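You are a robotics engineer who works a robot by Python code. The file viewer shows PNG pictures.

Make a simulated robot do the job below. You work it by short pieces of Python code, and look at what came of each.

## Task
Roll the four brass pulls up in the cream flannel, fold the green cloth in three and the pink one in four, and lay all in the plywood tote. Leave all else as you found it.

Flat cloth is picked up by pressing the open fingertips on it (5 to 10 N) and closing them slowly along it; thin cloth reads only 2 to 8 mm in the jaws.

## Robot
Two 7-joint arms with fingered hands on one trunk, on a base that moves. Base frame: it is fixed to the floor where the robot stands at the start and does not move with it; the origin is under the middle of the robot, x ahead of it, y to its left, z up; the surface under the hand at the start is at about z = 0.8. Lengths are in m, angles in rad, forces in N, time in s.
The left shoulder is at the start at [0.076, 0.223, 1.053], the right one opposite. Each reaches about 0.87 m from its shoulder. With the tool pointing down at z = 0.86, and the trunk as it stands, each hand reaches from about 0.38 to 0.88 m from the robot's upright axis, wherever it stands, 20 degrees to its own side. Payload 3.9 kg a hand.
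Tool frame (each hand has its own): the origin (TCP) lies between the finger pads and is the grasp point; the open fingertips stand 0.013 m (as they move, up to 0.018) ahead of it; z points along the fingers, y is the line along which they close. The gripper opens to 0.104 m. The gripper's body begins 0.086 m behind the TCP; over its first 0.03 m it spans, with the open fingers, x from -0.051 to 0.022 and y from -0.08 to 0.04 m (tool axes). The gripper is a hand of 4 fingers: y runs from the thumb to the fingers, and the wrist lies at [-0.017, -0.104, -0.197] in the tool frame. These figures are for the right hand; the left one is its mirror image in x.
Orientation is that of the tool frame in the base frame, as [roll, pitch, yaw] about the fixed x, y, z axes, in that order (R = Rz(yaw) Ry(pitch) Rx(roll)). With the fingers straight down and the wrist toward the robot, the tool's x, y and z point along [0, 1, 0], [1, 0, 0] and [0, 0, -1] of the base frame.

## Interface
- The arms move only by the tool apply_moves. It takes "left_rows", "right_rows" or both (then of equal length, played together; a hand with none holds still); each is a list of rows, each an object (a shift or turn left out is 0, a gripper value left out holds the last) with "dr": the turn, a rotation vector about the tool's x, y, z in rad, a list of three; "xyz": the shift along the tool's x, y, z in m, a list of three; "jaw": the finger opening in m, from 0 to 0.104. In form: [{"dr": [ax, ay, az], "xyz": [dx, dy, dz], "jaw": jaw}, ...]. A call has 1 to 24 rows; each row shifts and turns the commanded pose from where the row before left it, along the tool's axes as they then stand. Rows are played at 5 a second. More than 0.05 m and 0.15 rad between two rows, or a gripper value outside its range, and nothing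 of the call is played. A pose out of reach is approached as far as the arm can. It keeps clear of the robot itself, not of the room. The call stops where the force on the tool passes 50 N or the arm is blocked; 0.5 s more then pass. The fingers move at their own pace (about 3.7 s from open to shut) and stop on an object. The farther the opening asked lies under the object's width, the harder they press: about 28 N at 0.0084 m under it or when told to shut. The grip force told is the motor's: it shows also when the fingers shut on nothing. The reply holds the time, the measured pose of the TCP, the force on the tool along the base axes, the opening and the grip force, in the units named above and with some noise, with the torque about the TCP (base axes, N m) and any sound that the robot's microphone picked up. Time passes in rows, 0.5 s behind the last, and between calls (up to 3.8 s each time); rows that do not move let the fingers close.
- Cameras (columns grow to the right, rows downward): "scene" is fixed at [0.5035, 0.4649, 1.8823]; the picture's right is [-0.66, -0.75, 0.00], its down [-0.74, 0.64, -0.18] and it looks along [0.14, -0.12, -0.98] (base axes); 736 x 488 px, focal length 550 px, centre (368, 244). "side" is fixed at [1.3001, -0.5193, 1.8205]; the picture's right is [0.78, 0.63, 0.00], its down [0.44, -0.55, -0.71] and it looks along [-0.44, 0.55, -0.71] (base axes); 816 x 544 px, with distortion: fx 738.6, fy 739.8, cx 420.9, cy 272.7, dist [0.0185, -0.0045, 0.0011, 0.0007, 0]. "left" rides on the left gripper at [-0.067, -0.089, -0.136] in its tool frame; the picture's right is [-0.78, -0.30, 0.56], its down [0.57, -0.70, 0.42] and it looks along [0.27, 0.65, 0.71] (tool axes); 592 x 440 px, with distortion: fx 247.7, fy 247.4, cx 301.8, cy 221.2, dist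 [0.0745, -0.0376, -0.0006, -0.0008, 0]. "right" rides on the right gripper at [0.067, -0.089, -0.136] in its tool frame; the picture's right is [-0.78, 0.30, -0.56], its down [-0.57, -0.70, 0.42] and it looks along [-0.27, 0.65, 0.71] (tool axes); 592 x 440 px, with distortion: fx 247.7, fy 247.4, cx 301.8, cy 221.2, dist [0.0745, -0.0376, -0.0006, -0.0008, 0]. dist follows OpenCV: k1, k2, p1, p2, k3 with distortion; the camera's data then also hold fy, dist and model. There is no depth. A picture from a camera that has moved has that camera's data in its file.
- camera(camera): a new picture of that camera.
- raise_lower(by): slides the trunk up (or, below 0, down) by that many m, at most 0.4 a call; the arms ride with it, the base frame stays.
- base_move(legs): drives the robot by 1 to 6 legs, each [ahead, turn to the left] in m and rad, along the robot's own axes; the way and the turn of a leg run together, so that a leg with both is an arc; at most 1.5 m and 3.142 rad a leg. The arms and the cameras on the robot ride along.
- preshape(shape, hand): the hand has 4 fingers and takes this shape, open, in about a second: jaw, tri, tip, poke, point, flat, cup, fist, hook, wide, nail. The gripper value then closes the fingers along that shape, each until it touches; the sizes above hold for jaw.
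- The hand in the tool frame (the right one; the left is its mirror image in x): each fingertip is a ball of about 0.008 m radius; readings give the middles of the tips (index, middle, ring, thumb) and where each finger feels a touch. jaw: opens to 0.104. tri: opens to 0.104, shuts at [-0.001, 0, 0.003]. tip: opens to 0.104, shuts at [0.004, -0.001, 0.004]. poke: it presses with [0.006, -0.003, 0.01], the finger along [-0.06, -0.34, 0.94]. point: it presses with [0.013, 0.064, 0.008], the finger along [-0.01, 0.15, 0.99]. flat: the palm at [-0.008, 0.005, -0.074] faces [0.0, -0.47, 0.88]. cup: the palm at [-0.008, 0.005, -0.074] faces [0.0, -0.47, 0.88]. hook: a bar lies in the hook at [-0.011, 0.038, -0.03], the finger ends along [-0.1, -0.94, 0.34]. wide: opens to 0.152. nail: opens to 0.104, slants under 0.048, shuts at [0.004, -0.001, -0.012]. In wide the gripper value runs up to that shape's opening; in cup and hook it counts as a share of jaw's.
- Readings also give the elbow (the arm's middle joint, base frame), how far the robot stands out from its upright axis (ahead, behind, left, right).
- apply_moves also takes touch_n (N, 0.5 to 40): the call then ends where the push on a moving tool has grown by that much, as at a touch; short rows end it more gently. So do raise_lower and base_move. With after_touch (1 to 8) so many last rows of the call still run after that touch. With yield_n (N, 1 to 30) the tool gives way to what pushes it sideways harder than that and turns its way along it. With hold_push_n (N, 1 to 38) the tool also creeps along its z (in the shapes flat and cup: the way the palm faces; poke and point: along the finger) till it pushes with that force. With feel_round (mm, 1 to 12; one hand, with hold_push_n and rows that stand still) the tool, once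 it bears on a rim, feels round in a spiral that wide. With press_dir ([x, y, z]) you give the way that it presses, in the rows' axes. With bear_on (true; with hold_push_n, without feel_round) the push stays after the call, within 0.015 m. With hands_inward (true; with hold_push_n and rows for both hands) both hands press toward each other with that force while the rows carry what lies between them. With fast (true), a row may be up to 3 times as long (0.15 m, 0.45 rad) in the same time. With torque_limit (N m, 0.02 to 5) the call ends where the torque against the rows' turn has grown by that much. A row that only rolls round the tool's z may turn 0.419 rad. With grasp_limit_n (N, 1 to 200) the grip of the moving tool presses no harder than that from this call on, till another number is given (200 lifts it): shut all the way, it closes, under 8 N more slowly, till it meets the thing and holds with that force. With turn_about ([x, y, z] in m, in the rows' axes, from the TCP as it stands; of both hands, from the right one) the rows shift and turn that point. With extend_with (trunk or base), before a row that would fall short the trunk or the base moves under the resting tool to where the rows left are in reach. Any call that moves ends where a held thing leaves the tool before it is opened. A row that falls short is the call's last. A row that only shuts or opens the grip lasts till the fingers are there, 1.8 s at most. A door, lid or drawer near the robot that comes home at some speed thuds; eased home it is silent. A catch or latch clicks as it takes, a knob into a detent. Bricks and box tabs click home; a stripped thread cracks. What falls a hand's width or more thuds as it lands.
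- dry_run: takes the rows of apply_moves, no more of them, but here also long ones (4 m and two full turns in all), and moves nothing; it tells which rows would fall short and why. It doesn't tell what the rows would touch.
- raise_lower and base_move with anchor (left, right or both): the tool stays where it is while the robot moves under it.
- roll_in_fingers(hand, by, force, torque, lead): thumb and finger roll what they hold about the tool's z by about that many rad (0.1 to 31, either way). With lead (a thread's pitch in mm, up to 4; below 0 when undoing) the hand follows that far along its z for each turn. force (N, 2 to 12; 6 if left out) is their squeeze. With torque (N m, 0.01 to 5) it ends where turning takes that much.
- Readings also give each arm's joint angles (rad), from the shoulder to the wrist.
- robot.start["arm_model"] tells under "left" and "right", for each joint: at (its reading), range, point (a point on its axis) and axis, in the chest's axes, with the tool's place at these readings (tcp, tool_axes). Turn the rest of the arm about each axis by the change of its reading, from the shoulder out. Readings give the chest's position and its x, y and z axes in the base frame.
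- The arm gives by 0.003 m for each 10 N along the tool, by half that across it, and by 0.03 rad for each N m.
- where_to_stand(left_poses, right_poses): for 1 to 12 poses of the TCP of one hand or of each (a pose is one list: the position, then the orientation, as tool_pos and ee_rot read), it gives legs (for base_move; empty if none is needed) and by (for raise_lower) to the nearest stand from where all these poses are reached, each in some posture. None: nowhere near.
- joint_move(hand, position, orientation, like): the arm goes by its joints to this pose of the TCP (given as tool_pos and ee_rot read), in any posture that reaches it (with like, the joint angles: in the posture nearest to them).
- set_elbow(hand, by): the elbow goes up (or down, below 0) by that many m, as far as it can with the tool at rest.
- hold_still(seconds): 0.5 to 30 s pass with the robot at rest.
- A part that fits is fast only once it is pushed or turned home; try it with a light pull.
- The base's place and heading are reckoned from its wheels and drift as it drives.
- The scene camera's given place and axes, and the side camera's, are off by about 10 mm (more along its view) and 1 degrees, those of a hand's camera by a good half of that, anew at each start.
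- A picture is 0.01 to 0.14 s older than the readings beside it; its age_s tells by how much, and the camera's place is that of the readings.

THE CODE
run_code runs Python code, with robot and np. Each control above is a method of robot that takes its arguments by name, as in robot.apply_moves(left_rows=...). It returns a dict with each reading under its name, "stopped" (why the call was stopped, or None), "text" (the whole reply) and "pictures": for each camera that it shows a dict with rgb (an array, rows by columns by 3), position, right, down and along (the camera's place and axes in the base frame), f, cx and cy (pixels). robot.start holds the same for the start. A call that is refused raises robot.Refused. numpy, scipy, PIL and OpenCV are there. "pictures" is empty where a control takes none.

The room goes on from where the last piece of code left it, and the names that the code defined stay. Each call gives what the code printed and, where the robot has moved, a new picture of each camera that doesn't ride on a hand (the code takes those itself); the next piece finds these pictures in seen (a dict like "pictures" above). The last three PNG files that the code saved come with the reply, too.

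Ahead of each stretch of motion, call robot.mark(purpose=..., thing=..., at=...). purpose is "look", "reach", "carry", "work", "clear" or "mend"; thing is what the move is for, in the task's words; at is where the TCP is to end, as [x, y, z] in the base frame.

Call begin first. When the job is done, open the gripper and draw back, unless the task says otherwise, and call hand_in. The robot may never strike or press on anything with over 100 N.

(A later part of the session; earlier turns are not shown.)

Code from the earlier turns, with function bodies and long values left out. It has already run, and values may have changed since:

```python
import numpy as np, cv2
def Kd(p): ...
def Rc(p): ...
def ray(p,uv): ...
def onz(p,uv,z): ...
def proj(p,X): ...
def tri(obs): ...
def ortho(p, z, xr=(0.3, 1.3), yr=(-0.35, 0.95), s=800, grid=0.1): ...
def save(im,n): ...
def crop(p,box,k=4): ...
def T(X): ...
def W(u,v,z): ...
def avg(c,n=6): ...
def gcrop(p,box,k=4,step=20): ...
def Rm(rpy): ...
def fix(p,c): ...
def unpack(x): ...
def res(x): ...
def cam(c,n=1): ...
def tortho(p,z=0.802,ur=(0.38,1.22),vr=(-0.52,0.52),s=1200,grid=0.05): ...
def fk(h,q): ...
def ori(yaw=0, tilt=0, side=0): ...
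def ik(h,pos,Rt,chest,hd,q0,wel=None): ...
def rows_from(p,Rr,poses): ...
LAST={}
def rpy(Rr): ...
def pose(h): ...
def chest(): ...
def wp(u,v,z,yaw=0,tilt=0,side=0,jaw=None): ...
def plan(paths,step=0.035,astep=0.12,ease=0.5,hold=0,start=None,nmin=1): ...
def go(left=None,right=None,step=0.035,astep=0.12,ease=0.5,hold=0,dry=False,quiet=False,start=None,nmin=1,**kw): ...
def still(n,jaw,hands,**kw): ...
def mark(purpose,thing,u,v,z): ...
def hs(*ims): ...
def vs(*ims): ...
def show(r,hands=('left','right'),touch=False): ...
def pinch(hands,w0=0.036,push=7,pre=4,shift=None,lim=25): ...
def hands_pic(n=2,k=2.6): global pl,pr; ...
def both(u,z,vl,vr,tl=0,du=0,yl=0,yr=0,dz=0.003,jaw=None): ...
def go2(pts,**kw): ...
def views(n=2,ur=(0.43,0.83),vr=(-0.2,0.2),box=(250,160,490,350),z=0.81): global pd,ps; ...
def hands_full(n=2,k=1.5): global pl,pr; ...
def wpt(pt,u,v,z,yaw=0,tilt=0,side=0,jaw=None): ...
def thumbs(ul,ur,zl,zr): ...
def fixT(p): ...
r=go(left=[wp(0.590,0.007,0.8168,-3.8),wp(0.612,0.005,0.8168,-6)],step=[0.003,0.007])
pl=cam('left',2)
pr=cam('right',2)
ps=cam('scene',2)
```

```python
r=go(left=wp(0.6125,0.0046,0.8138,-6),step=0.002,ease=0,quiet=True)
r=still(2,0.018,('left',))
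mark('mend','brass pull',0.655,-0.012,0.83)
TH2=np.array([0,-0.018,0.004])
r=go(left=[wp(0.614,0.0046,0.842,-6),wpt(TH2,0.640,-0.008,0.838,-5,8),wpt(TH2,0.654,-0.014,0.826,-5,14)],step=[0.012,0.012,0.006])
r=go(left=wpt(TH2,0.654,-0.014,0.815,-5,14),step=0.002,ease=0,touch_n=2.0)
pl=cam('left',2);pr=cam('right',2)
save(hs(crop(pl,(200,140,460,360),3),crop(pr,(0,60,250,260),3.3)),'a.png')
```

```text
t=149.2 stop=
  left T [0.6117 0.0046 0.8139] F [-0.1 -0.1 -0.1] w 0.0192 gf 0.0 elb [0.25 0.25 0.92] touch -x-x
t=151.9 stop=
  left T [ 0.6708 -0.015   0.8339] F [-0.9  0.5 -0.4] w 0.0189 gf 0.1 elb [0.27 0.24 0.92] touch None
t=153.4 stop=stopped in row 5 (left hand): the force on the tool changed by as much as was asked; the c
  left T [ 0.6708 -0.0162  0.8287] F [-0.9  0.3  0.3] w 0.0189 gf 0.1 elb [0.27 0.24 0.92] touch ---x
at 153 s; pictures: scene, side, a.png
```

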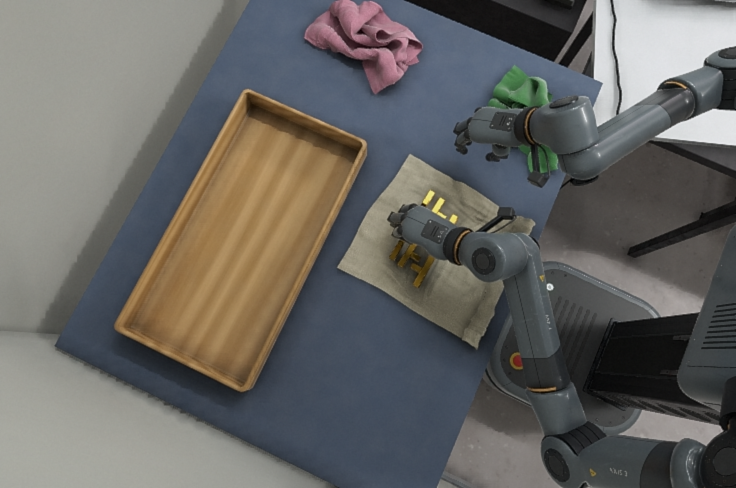

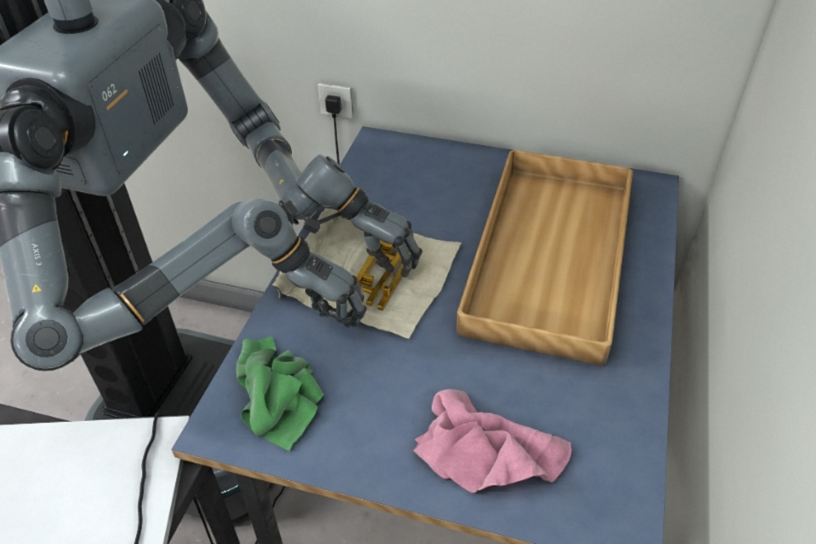

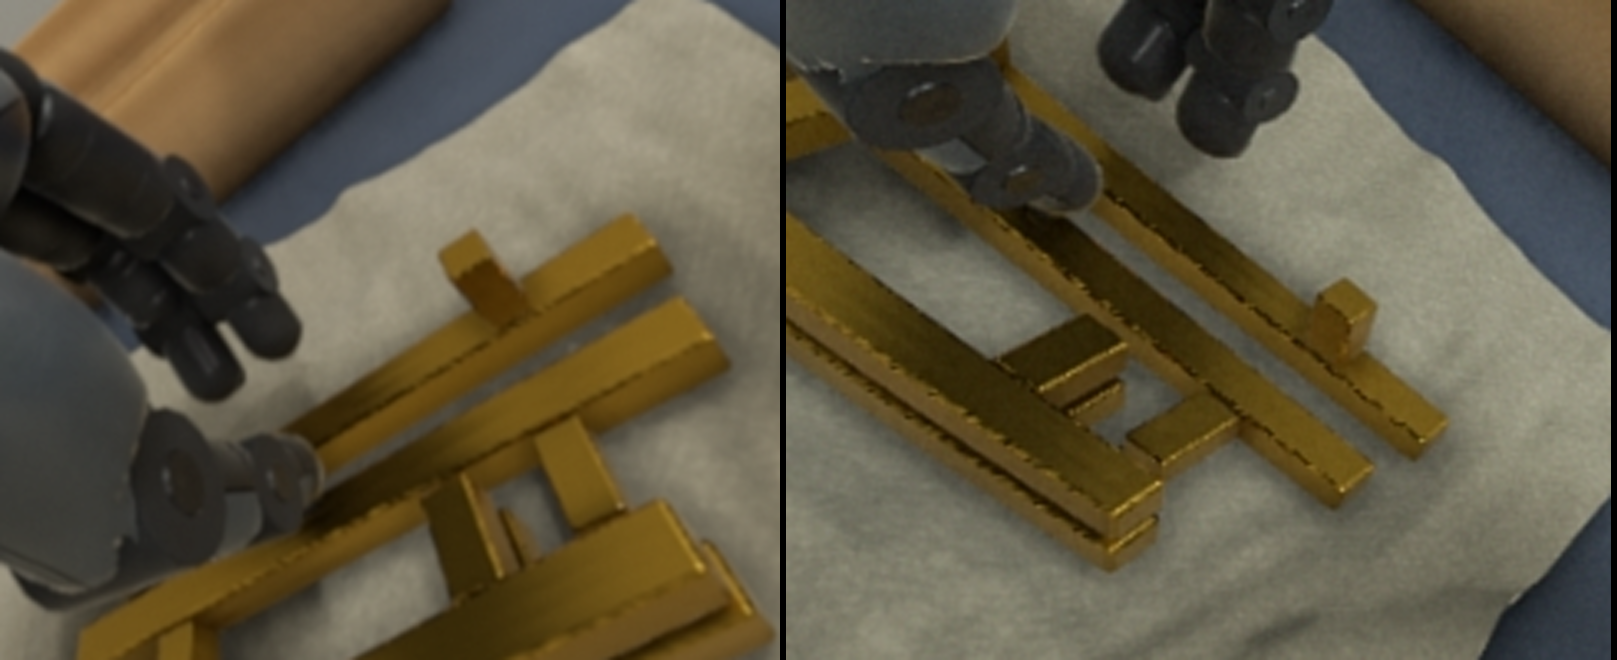

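```python
zt_=T(pose('left')[0]+pose('left')[1]@TH2)[2]; print(zt_)
r=go(left=[wpt(TH2,0.6535,-0.015,zt_-0.0015,-5,14),wpt(TH2,0.641,-0.014,zt_-0.0015,-5,14)],step=[0.002,0.004],ease=0.3)
r=go(left=[wpt(TH2,0.644,-0.015,zt_+0.003,-5,14),wpt(TH2,0.661,-0.018,zt_-0.001,-5,14),wpt(TH2,0.668,-0.019,0.8165,-5,14),wpt(TH2,0.678,-0.020,0.8165,-5,14)],step=0.005,ease=0.3)
pl=cam('left',2);pr=cam('right',2);ps=cam('scene',2)
save(hs(vs(tortho(pl,0.812,(0.58,0.72),(-0.14,0.15),2800,0.01),tortho(fixT(ps),0.812,(0.58,0.72),(-0.14,0.15),2800,0.01)),crop(pr,(0,60,250,260),3.3)),'a.png')
```

```text
0.8205
t=154.9 stop=
  left T [ 0.6582 -0.0139  0.8282] F [0.2 0.2 2.7] w 0.0196 gf 0.1 elb [0.26 0.24 0.92] touch ---x
t=157.2 stop=
  left T [ 0.6935 -0.022   0.8238] F [-1.1  0.6 -0.2] w 0.0204 gf 0.1 elb [0.29 0.23 0.93] touch None
at 157 s; pictures: scene, side, a.png
```

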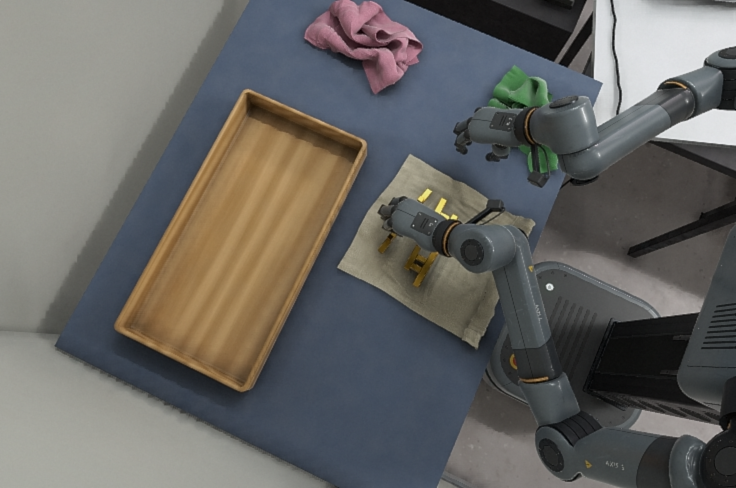

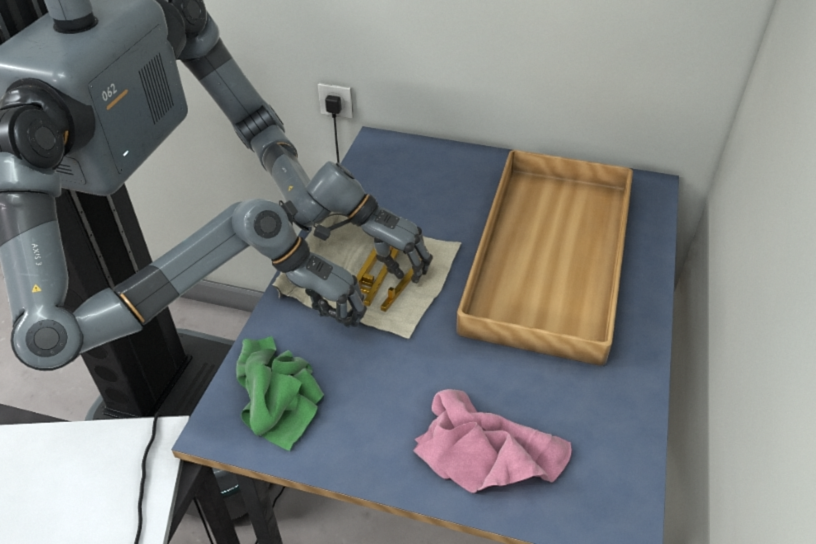

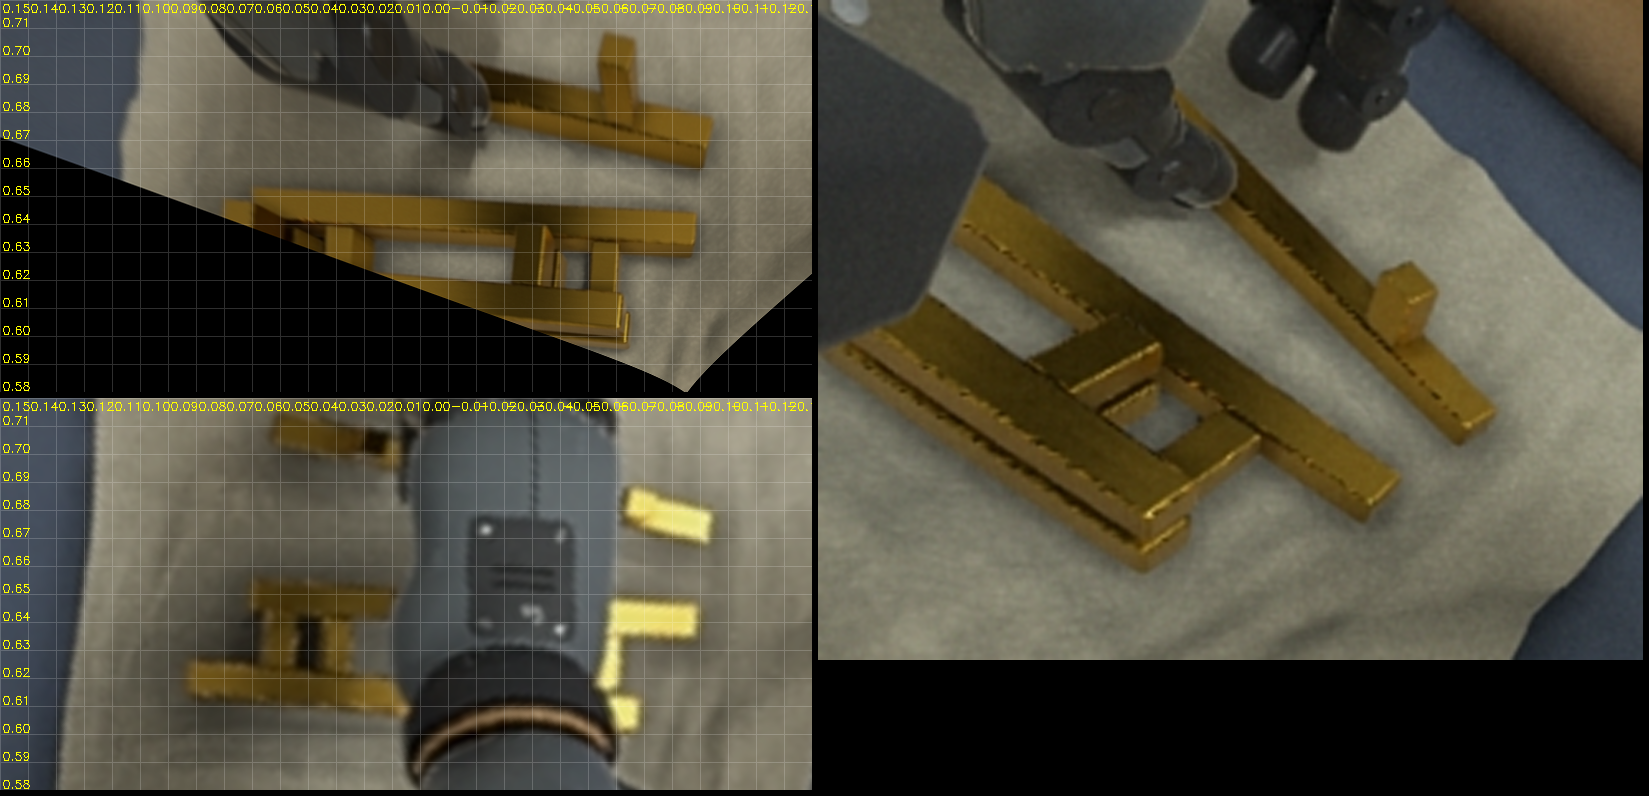

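```python
r=go(left=[wpt(TH2,0.676,-0.035,0.8165,-5,14),wpt(TH2,0.680,-0.052,0.8165,-5,14)],step=0.006,ease=0.3,quiet=True)
FING=np.array([0.001,0.031,0.004])
r=go(left=[wpt(TH2,0.672,-0.05,0.84,-5,10),wp(0.69,-0.01,0.865,-6,0,0,0.046),wpt(FING,0.718,0.022,0.85,-6,-8)],step=[0.012,0.02,0.015],hold=1)
pl=cam('left',2);pr=cam('right',2);ps=cam('scene',2)
save(hs(vs(tortho(pl,0.812,(0.58,0.74),(-0.14,0.15),2800,0.01),tortho(fixT(ps),0.812,(0.58,0.74),(-0.14,0.15),2800,0.01)),tortho(pr,0.8325,(0.58,0.74),(-0.14,0.15),2800,0.01)),'a.png')
```

```text
t=161.1 stop=
  left T [0.6884 0.0248 0.8588] F [ 0.5 -0.3  0.3] w 0.044 gf 0.0 elb [0.34 0.23 0.95] touch None
at 161 s; pictures: scene, side, a.png
```

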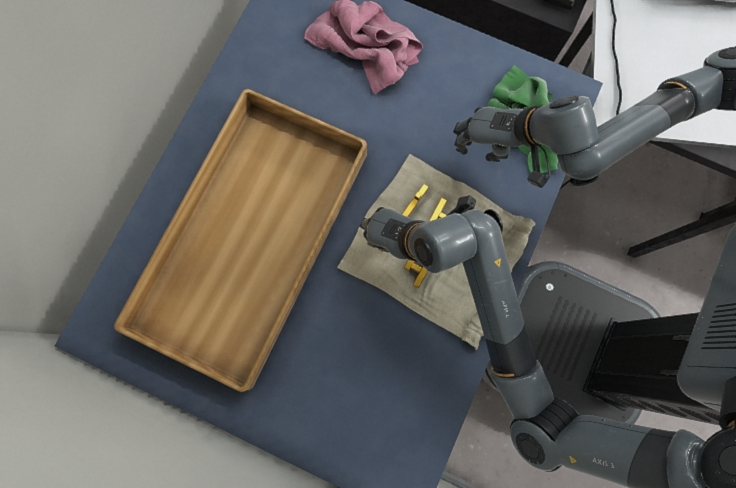

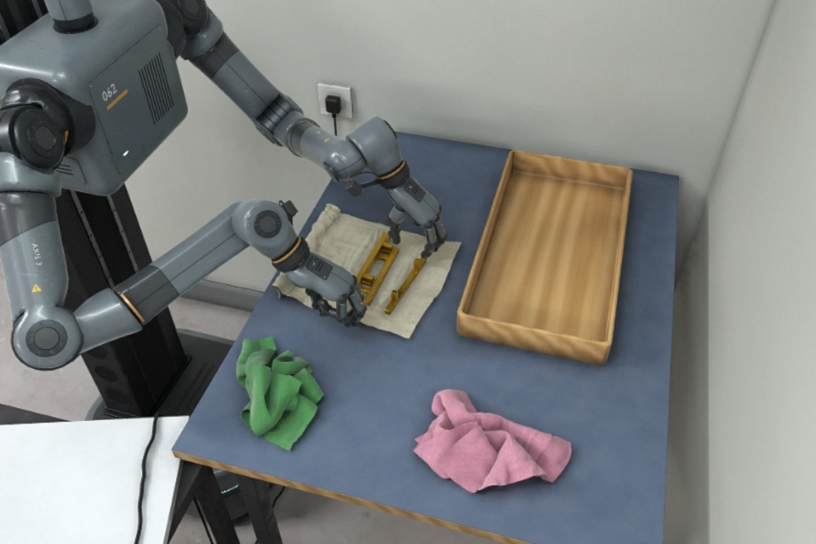

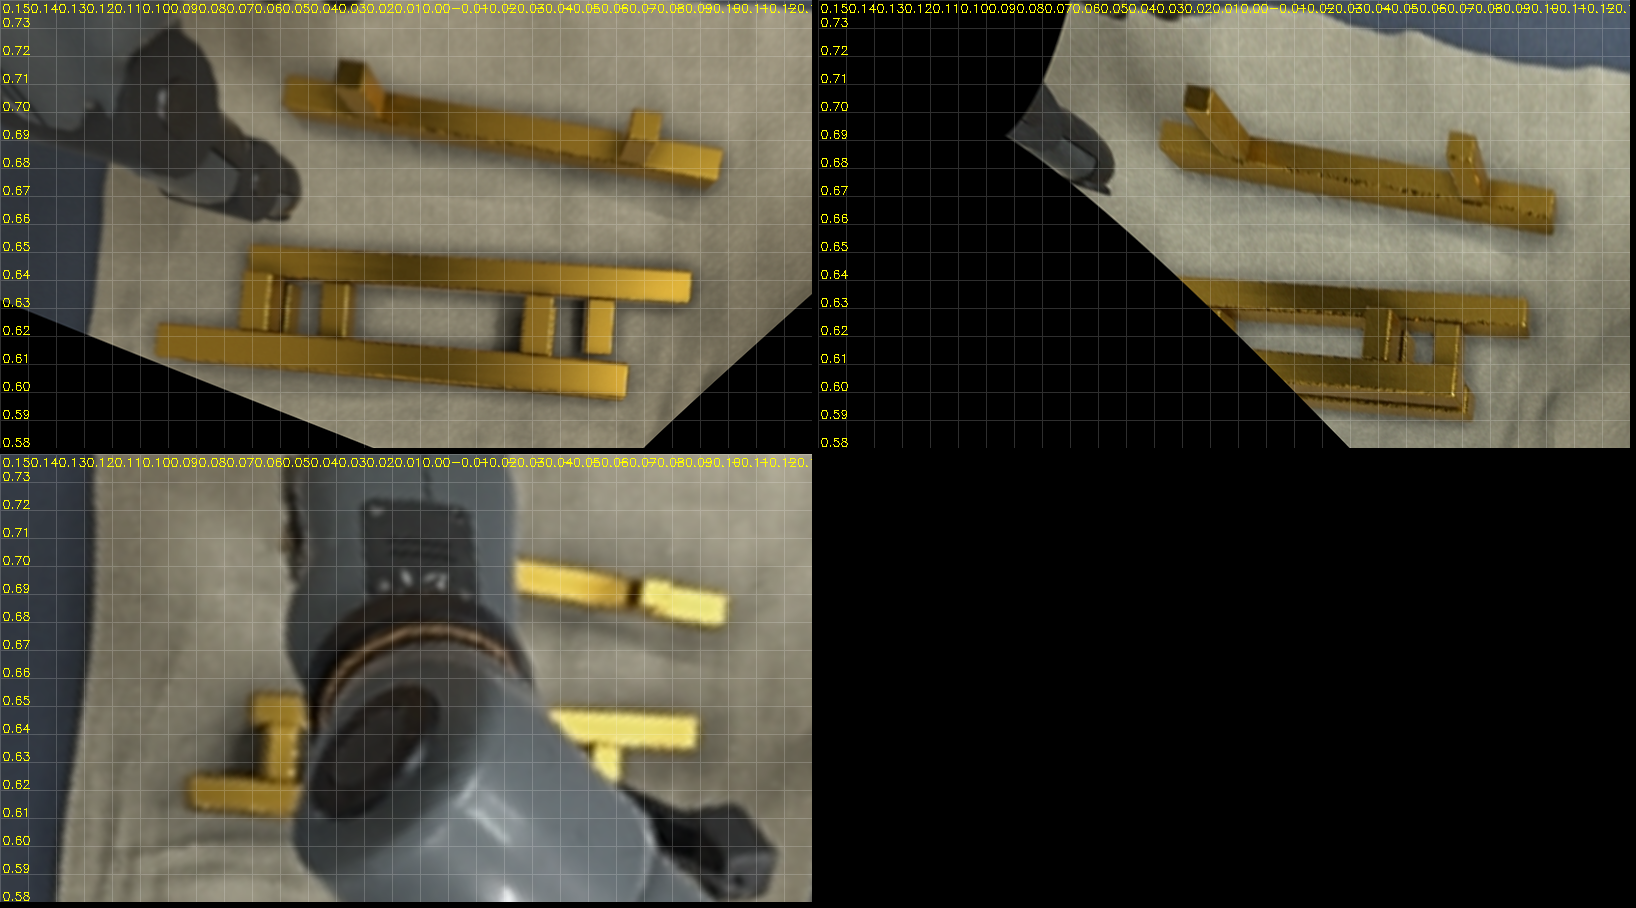

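```python
r=go(left=[wpt(FING,0.721,0.0255,0.831,-8,-10),wpt(FING,0.705,0.023,0.830,-8,-10),wpt(FING,0.686,0.020,0.828,-8,-10)],step=[0.01,0.005,0.005],ease=0.3,quiet=True)
mark('mend','brass pull',0.686,-0.03,0.814)
r=go(left=[wpt(FING,0.692,0.01,0.842,-9,-8,0,0.028),wp(0.686,-0.028,0.842,-11)],step=0.012,hold=1)
pl=cam('left',2);pr=cam('right',2)
save(hs(tortho(pl,0.812,(0.58,0.74),(-0.14,0.15),2800,0.01),tortho(pr,0.812,(0.58,0.74),(-0.14,0.15),2800,0.01)),'a.png')
```

```text
t=165.7 stop=
  left T [ 0.6861 -0.0281  0.8417] F [ 0.1 -0.  -0.1] w 0.0278 gf 0.0 elb [0.33 0.22 0.95] touch None
at 166 s; pictures: scene, side, a.png
```

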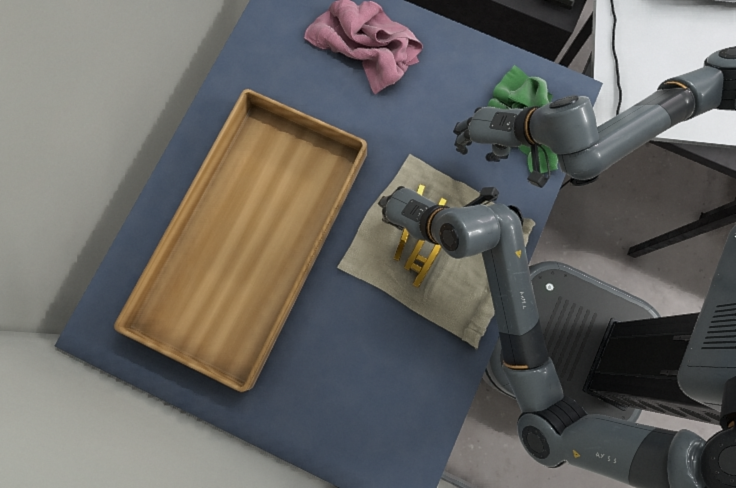

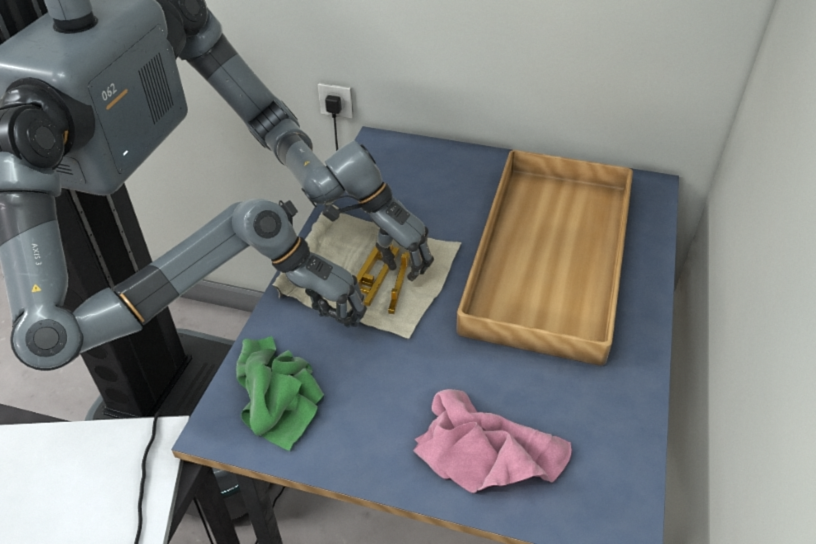

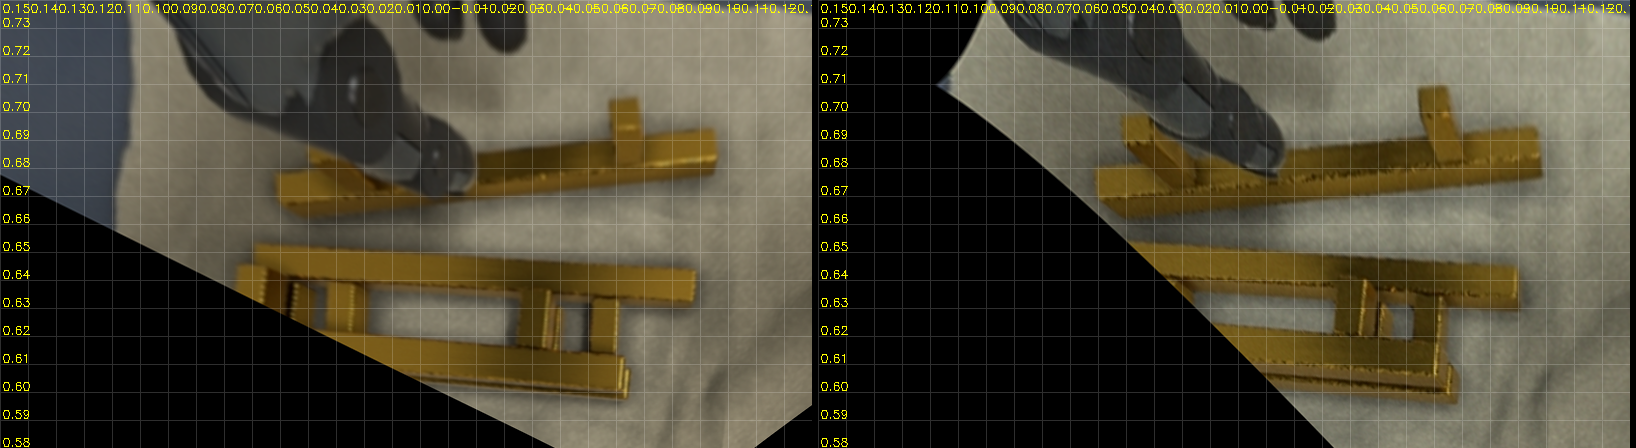

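```python
TH3=np.array([0,-0.0225,0.004])
r=go(left=[wpt(TH3,0.660,0.0,0.828,-5,14),wpt(TH3,0.666,0.002,0.8168,-5,14),wpt(TH3,0.683,0.002,0.8165,-5,14),wpt(TH3,0.676,0.003,0.835,-5,14),wpt(TH3,0.684,0.014,0.852,-5,14)],step=[0.012,0.006,0.005,0.01,0.01],ease=0.3)
pl=cam('left',2);pr=cam('right',2)
save(vs(hs(tortho(pl,0.812,(0.62,0.74),(-0.14,0.10),3300,0.01),tortho(pr,0.812,(0.62,0.74),(-0.14,0.10),3300,0.01)),hs(tortho(pl,0.8325,(0.62,0.74),(-0.14,0.10),3300,0.01),tortho(pr,0.8325,(0.62,0.74),(-0.14,0.10),3300,0.01))),'a.png')
```

```text
t=168.9 stop=
  left T [0.7053 0.0124 0.8617] F [-0.8  0.3 -0.1] w 0.0289 gf 0.1 elb [0.29 0.25 0.94] touch None
at 169 s; pictures: scene, side, a.png
```

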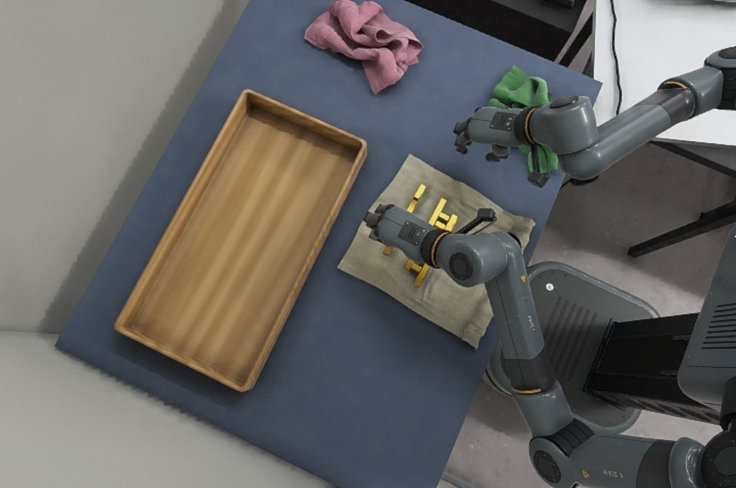

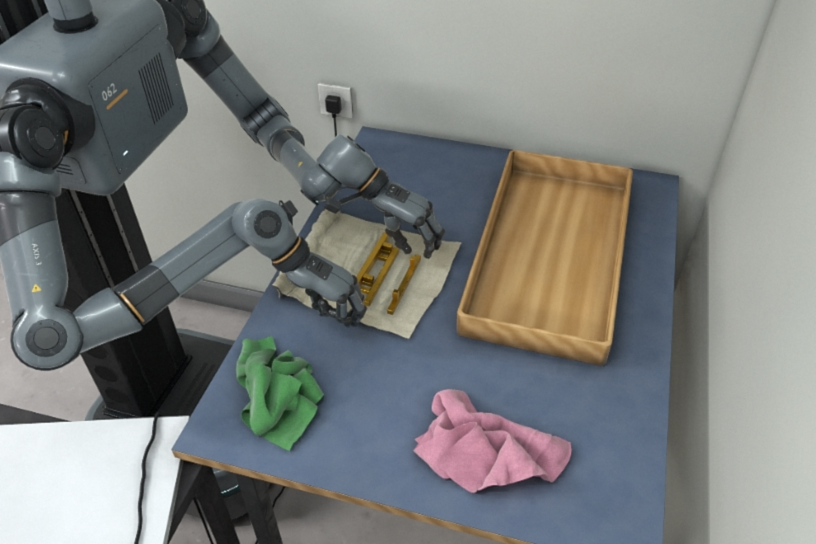

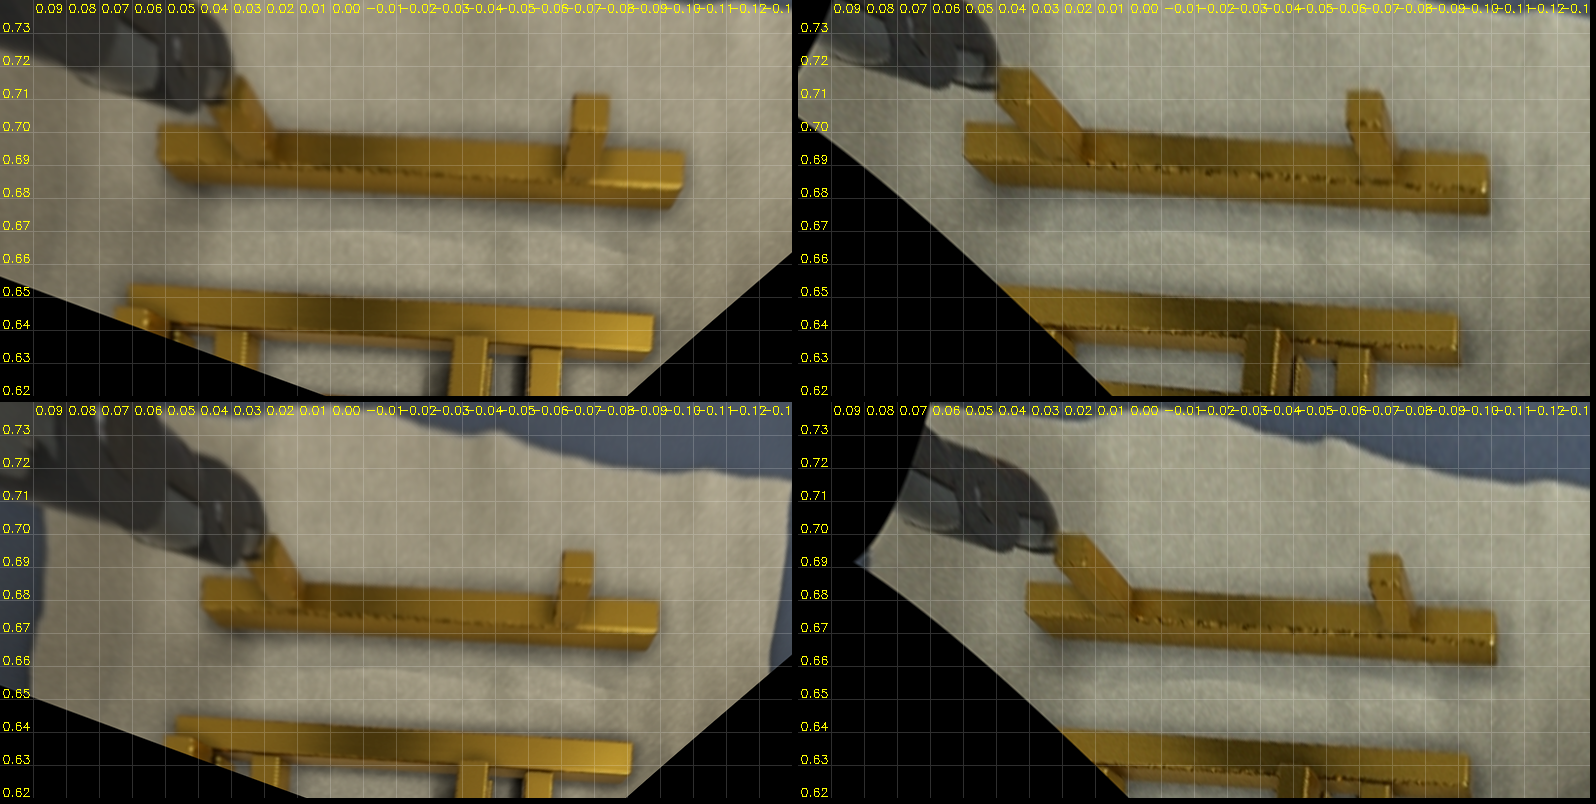

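```python
r=go(left=wpt(TH3,0.697,0.021,0.846,-5,12),step=0.008,quiet=True)
r=go(left=wpt(TH3,0.697,0.021,0.835,-5,12),step=0.002,ease=0,touch_n=1.5); print(r.get('left_touch'))
zt_=T(pose('left')[0]+pose('left')[1]@TH3)[2]; print(zt_)
r=go(left=[wpt(TH3,0.6955,0.021,zt_-0.0012,-5,12),wpt(TH3,0.683,0.022,zt_-0.001,-5,12),wpt(TH3,0.668,0.023,zt_-0.003,-5,12)],step=[0.002,0.004,0.005],ease=0.3)
pl=cam('left',2);pr=cam('right',2)
save(hs(tortho(pl,0.812,(0.60,0.74),(-0.14,0.10),3300,0.01),crop(pr,(0,60,250,260),3.3)),'a.png')
```

```text
t=171.2 stop=stopped in row 5 (left hand): the force on the tool changed by as much as was asked; the c
  left T [0.7179 0.0192 0.8487] F [-0.8  0.4  0.8] w 0.0285 gf 0.0 elb [0.3  0.24 0.94] touch ---x
[None, None, None, [-0.0048, -0.0268, 0.0131]]
0.84
t=173.4 stop=
  left T [0.6892 0.0213 0.8452] F [-0.6  0.5 -0.4] w 0.0292 gf 0.1 elb [0.28 0.25 0.93] touch None
at 173 s; pictures: scene, side, a.png
```

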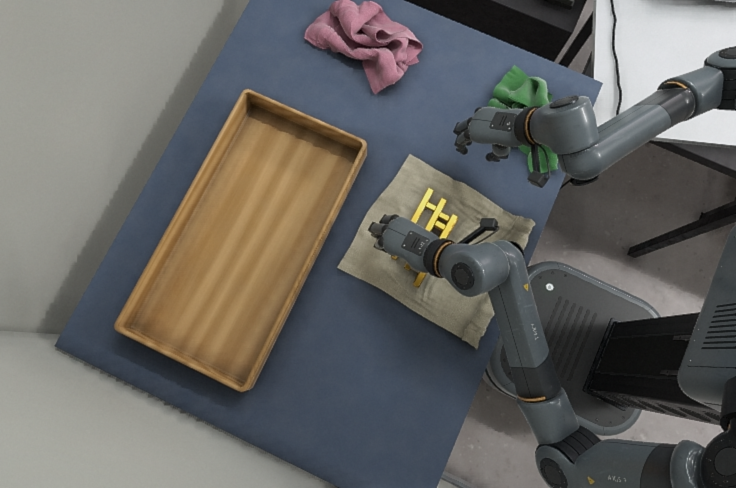

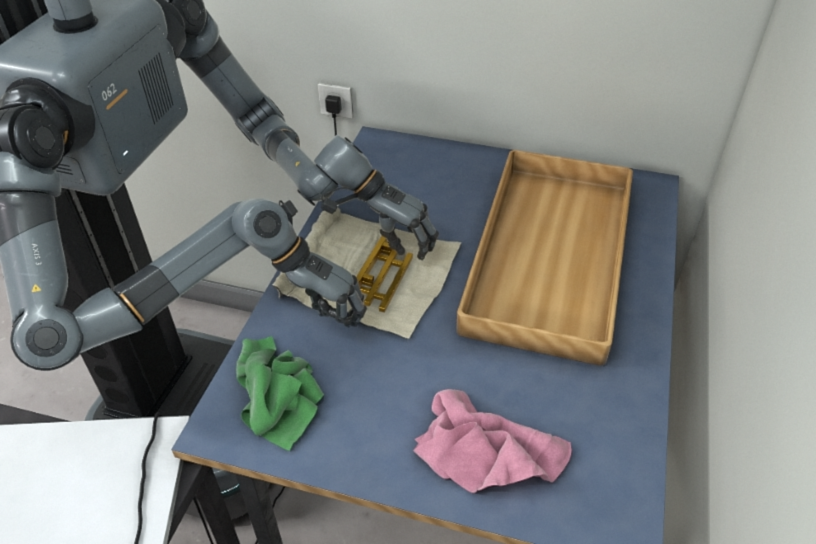

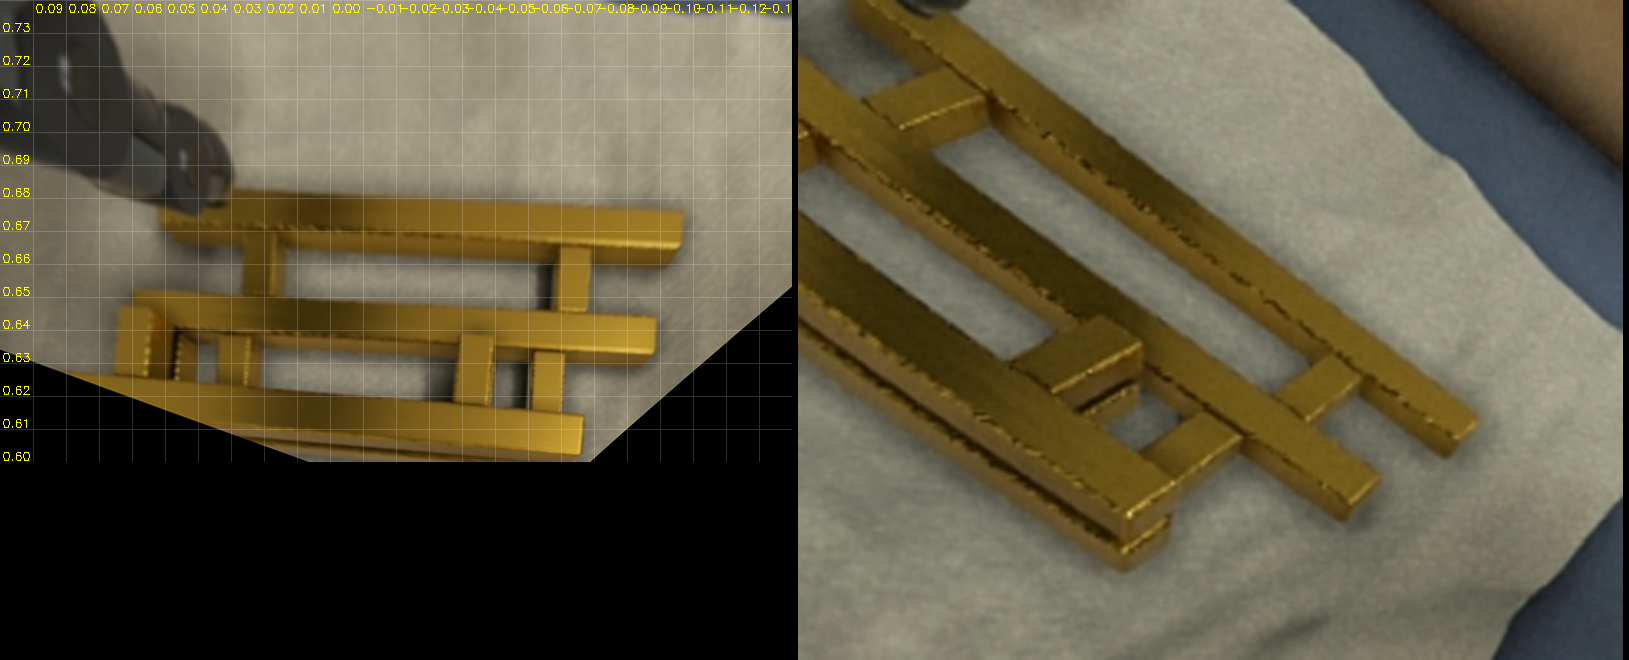

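```python
mark('mend','brass pull',0.6765,-0.025,0.814)
r=go(left=[wp(0.682,0.0,0.848,-4,6,0,0.016),wp(0.6765,-0.025,0.832,-4),wp(0.6765,-0.025,0.8138,-4)],step=[0.012,0.012,0.006],hold=1)
r=still(2,0.0,('left',),grasp_limit_n=15); print(r['left_touch'])
mark('mend','brass pull',0.647,-0.017,0.826)
r=go(left=[wp(0.6765,-0.025,0.829,-4),wp(0.660,-0.019,0.833,-4.5),wp(0.652,-0.017,0.830,-4.5)],step=0.007)
pl=cam('left',2);pr=cam('right',2)
zl=LAST['left_tool_pos'][2]-0.0012
save(hs(vs(tortho(pl,0.823,(0.58,0.68),(-0.14,0.12),3300,0.01),tortho(pl,zl,(0.58,0.68),(-0.14,0.12),3300,0.01)),crop(pr,(0,60,250,260),3.3)),'a.png')
```

```text
t=175.6 stop=
  left T [ 0.6759 -0.0254  0.814 ] F [0. 0. 0.] w 0.0144 gf 0.0 elb [0.31 0.21 0.93] touch None
t=176.9 stop=
  left T [ 0.676  -0.0256  0.814 ] F [ 0.  -0.   0.1] w 0.0089 gf 14.8 elb [0.31 0.21 0.93] touch xx-x
[[-0.0084, 0.007, 0.0041], [0.0113, 0.0075, 0.0027], None, [-0.0001, -0.0044, 0.0027]]
t=178.8 stop=
  left T [ 0.6522 -0.0168  0.8303] F [ 0.  -0.2 -0.8] w 0.0089 gf 15.0 elb [0.29 0.22 0.93] touch xx-x
at 179 s; pictures: scene, side, a.png
```

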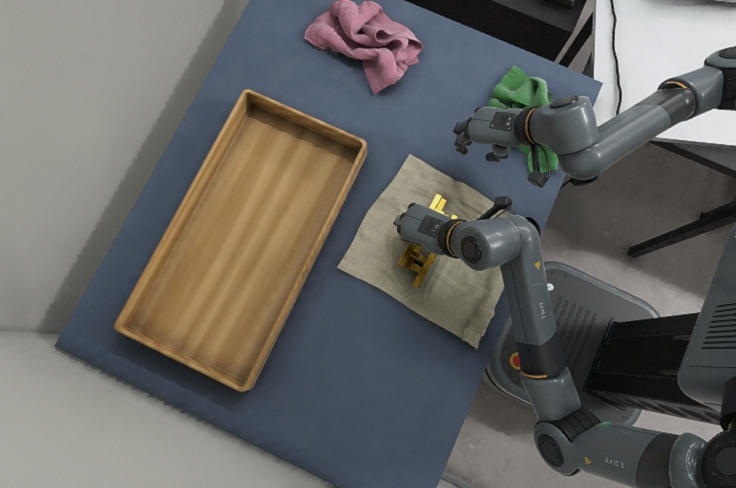

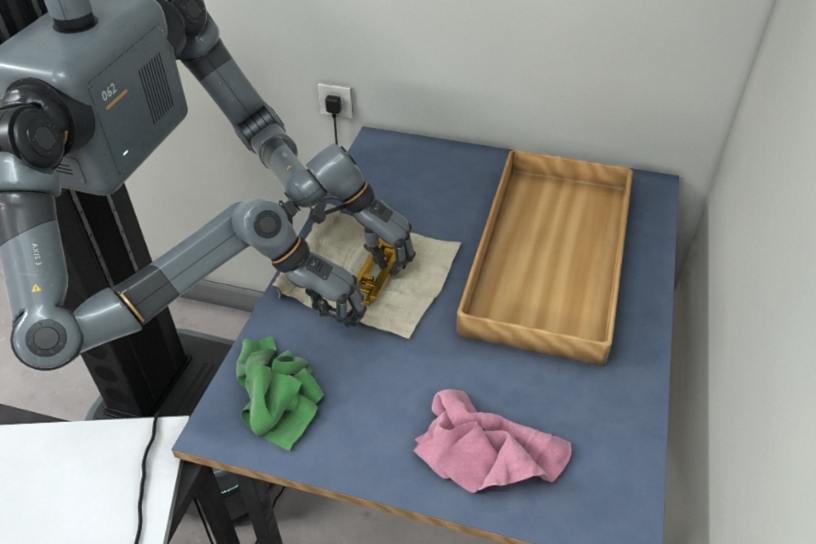

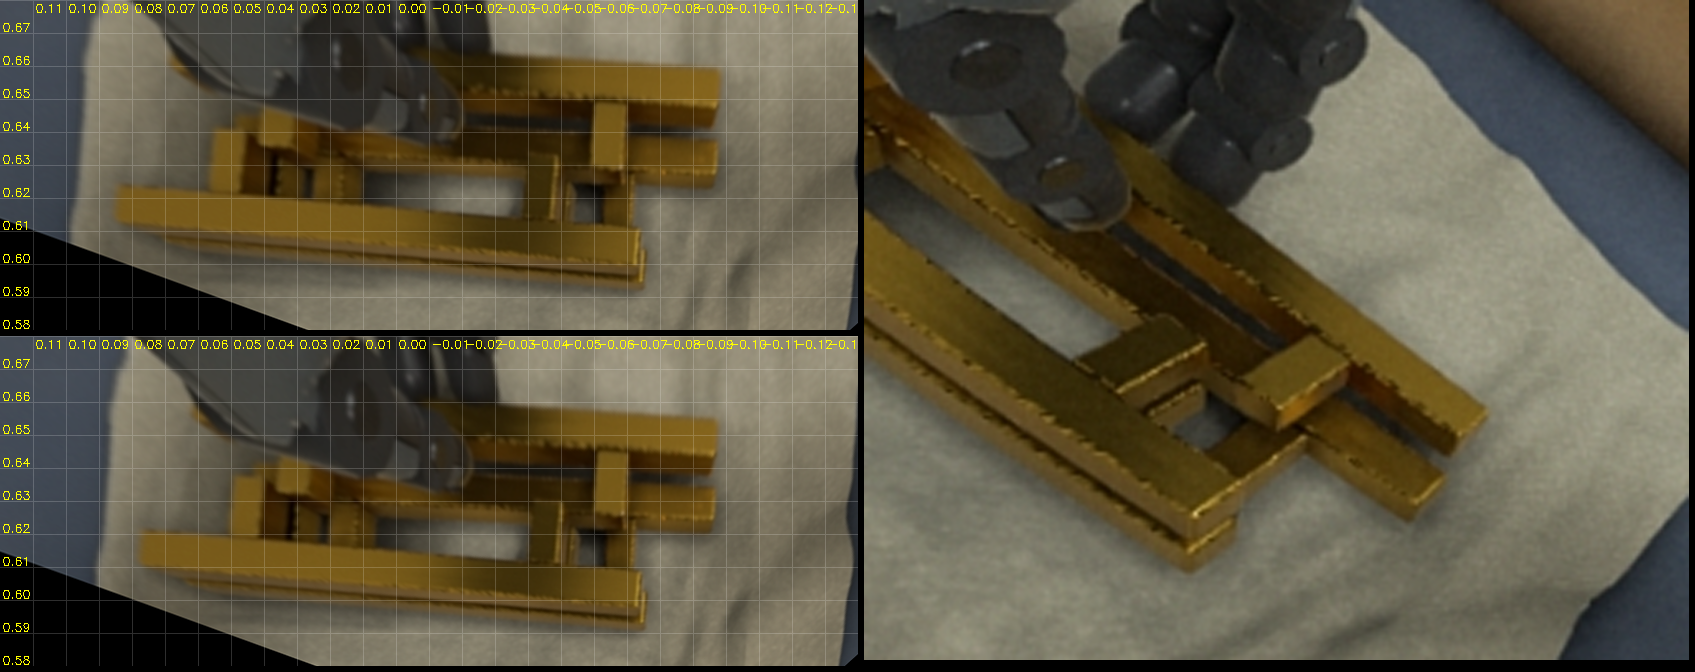

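```python
r=go(left=[wp(0.6415,-0.017,0.8285,-5),wp(0.6412,-0.017,0.8248,-5)],step=[0.005,0.002],hold=1)
mark('clear','brass pull',0.66,0.05,0.87)
r=still(2,0.0175,('left',))
r=go(left=wp(0.642,-0.017,0.855,-5),step=0.012,quiet=True)
r=go(left=wp(0.75,0.105,0.87,-85),right=wp(0.73,-0.10,0.87,85),dry=True)
for h,w in (('left',wp(0.75,0.105,0.815,-90)),('right',wp(0.73,-0.11,0.815,90)),('left',wp(0.60,0.105,0.83,-90,0,-40)),('left',wp(0.60,0.105,0.83,-90,0,40)),('right',wp(0.60,-0.11,0.83,90,0,40)),('right',wp(0.60,-0.11,0.83,90,0,-40))):
    q,e,pts=ik(h,w[0],w[1],*chest(),np.array(LAST[h+'_joint angles']),0.38); print(h,round(e,4),q.round(2),T(pts[3]),'z dir',T(w[1][:,2]))
pl=cam('left',2);pr=cam('right',2);ps=cam('scene',2)
save(hs(tortho(fixT(ps),0.803,(0.42,0.80),(-0.18,0.18),2200,0.02),crop(pr,(0,60,300,300),3)),'a.png')
```

```text
t=180.0 stop=
  left T [ 0.6415 -0.0169  0.8253] F [-0.1  0.   0.2] w 0.0089 gf 15.0 elb [0.28 0.22 0.93] touch xx-x
t=181.7 stop=
  left T [ 0.6414 -0.0167  0.8244] F [-0.  -0.1  0.2] w 0.017 gf 0.0 elb [0.28 0.22 0.93] touch None
DRY 15 rows: every row is in reach
left fingertips at the last pose, as now bent (base frame): [[0.652, 0.369, 0.866], [0.669, 0.377, 0.866], [0.675, 0.407, 0.924], [0.643, 0.401, 0.867]]
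right fingertips at the last pose, as now bent (base frame): [[0.696, 0.21, 0.866], [0.715, 0.216, 0.866], [0.743, 0.192, 0.924], [0.719, 0.166, 0.867]]
left 0.0 [ 0.99  0.68 -0.95  1.04  1.8  -1.19 -1.25] [0.4352 0.294  1.0966] z dir [ 0.  0. -1.]
right 0.0 [ 1.07  0.6  -1.1   1.15  1.8  -1.06 -1.07] [ 0.4395 -0.3628  1.1012] z dir [ 0.  0. -1.]
left 0.0 [ 0.87  0.69 -0.86  1.12  1.98 -1.67 -0.85] [0.4156 0.3058 1.0702] z dir [-0.6428 -0.     -0.766 ]
left 0.0 [-0.14  0.61 -0.33  2.22  0.8  -0.94 -1.28] [0.1621 0.3376 0.9498] z dir [ 0.6428  0.     -0.766 ]
right 0.0 [ 1.01  0.54 -1.03  1.05  2.06 -1.54 -0.8 ] [ 0.4349 -0.3522  1.0821] z dir [-0.6428  0.     -0.766 ]
right 0.0 [ 0.08  0.66 -0.68  2.17  0.53 -0.84 -0.92] [ 0.2113 -0.4282  0.9549] z dir [ 0.6428 -0.     -0.766 ]
at 183 s; pictures: scene, side, a.png
```

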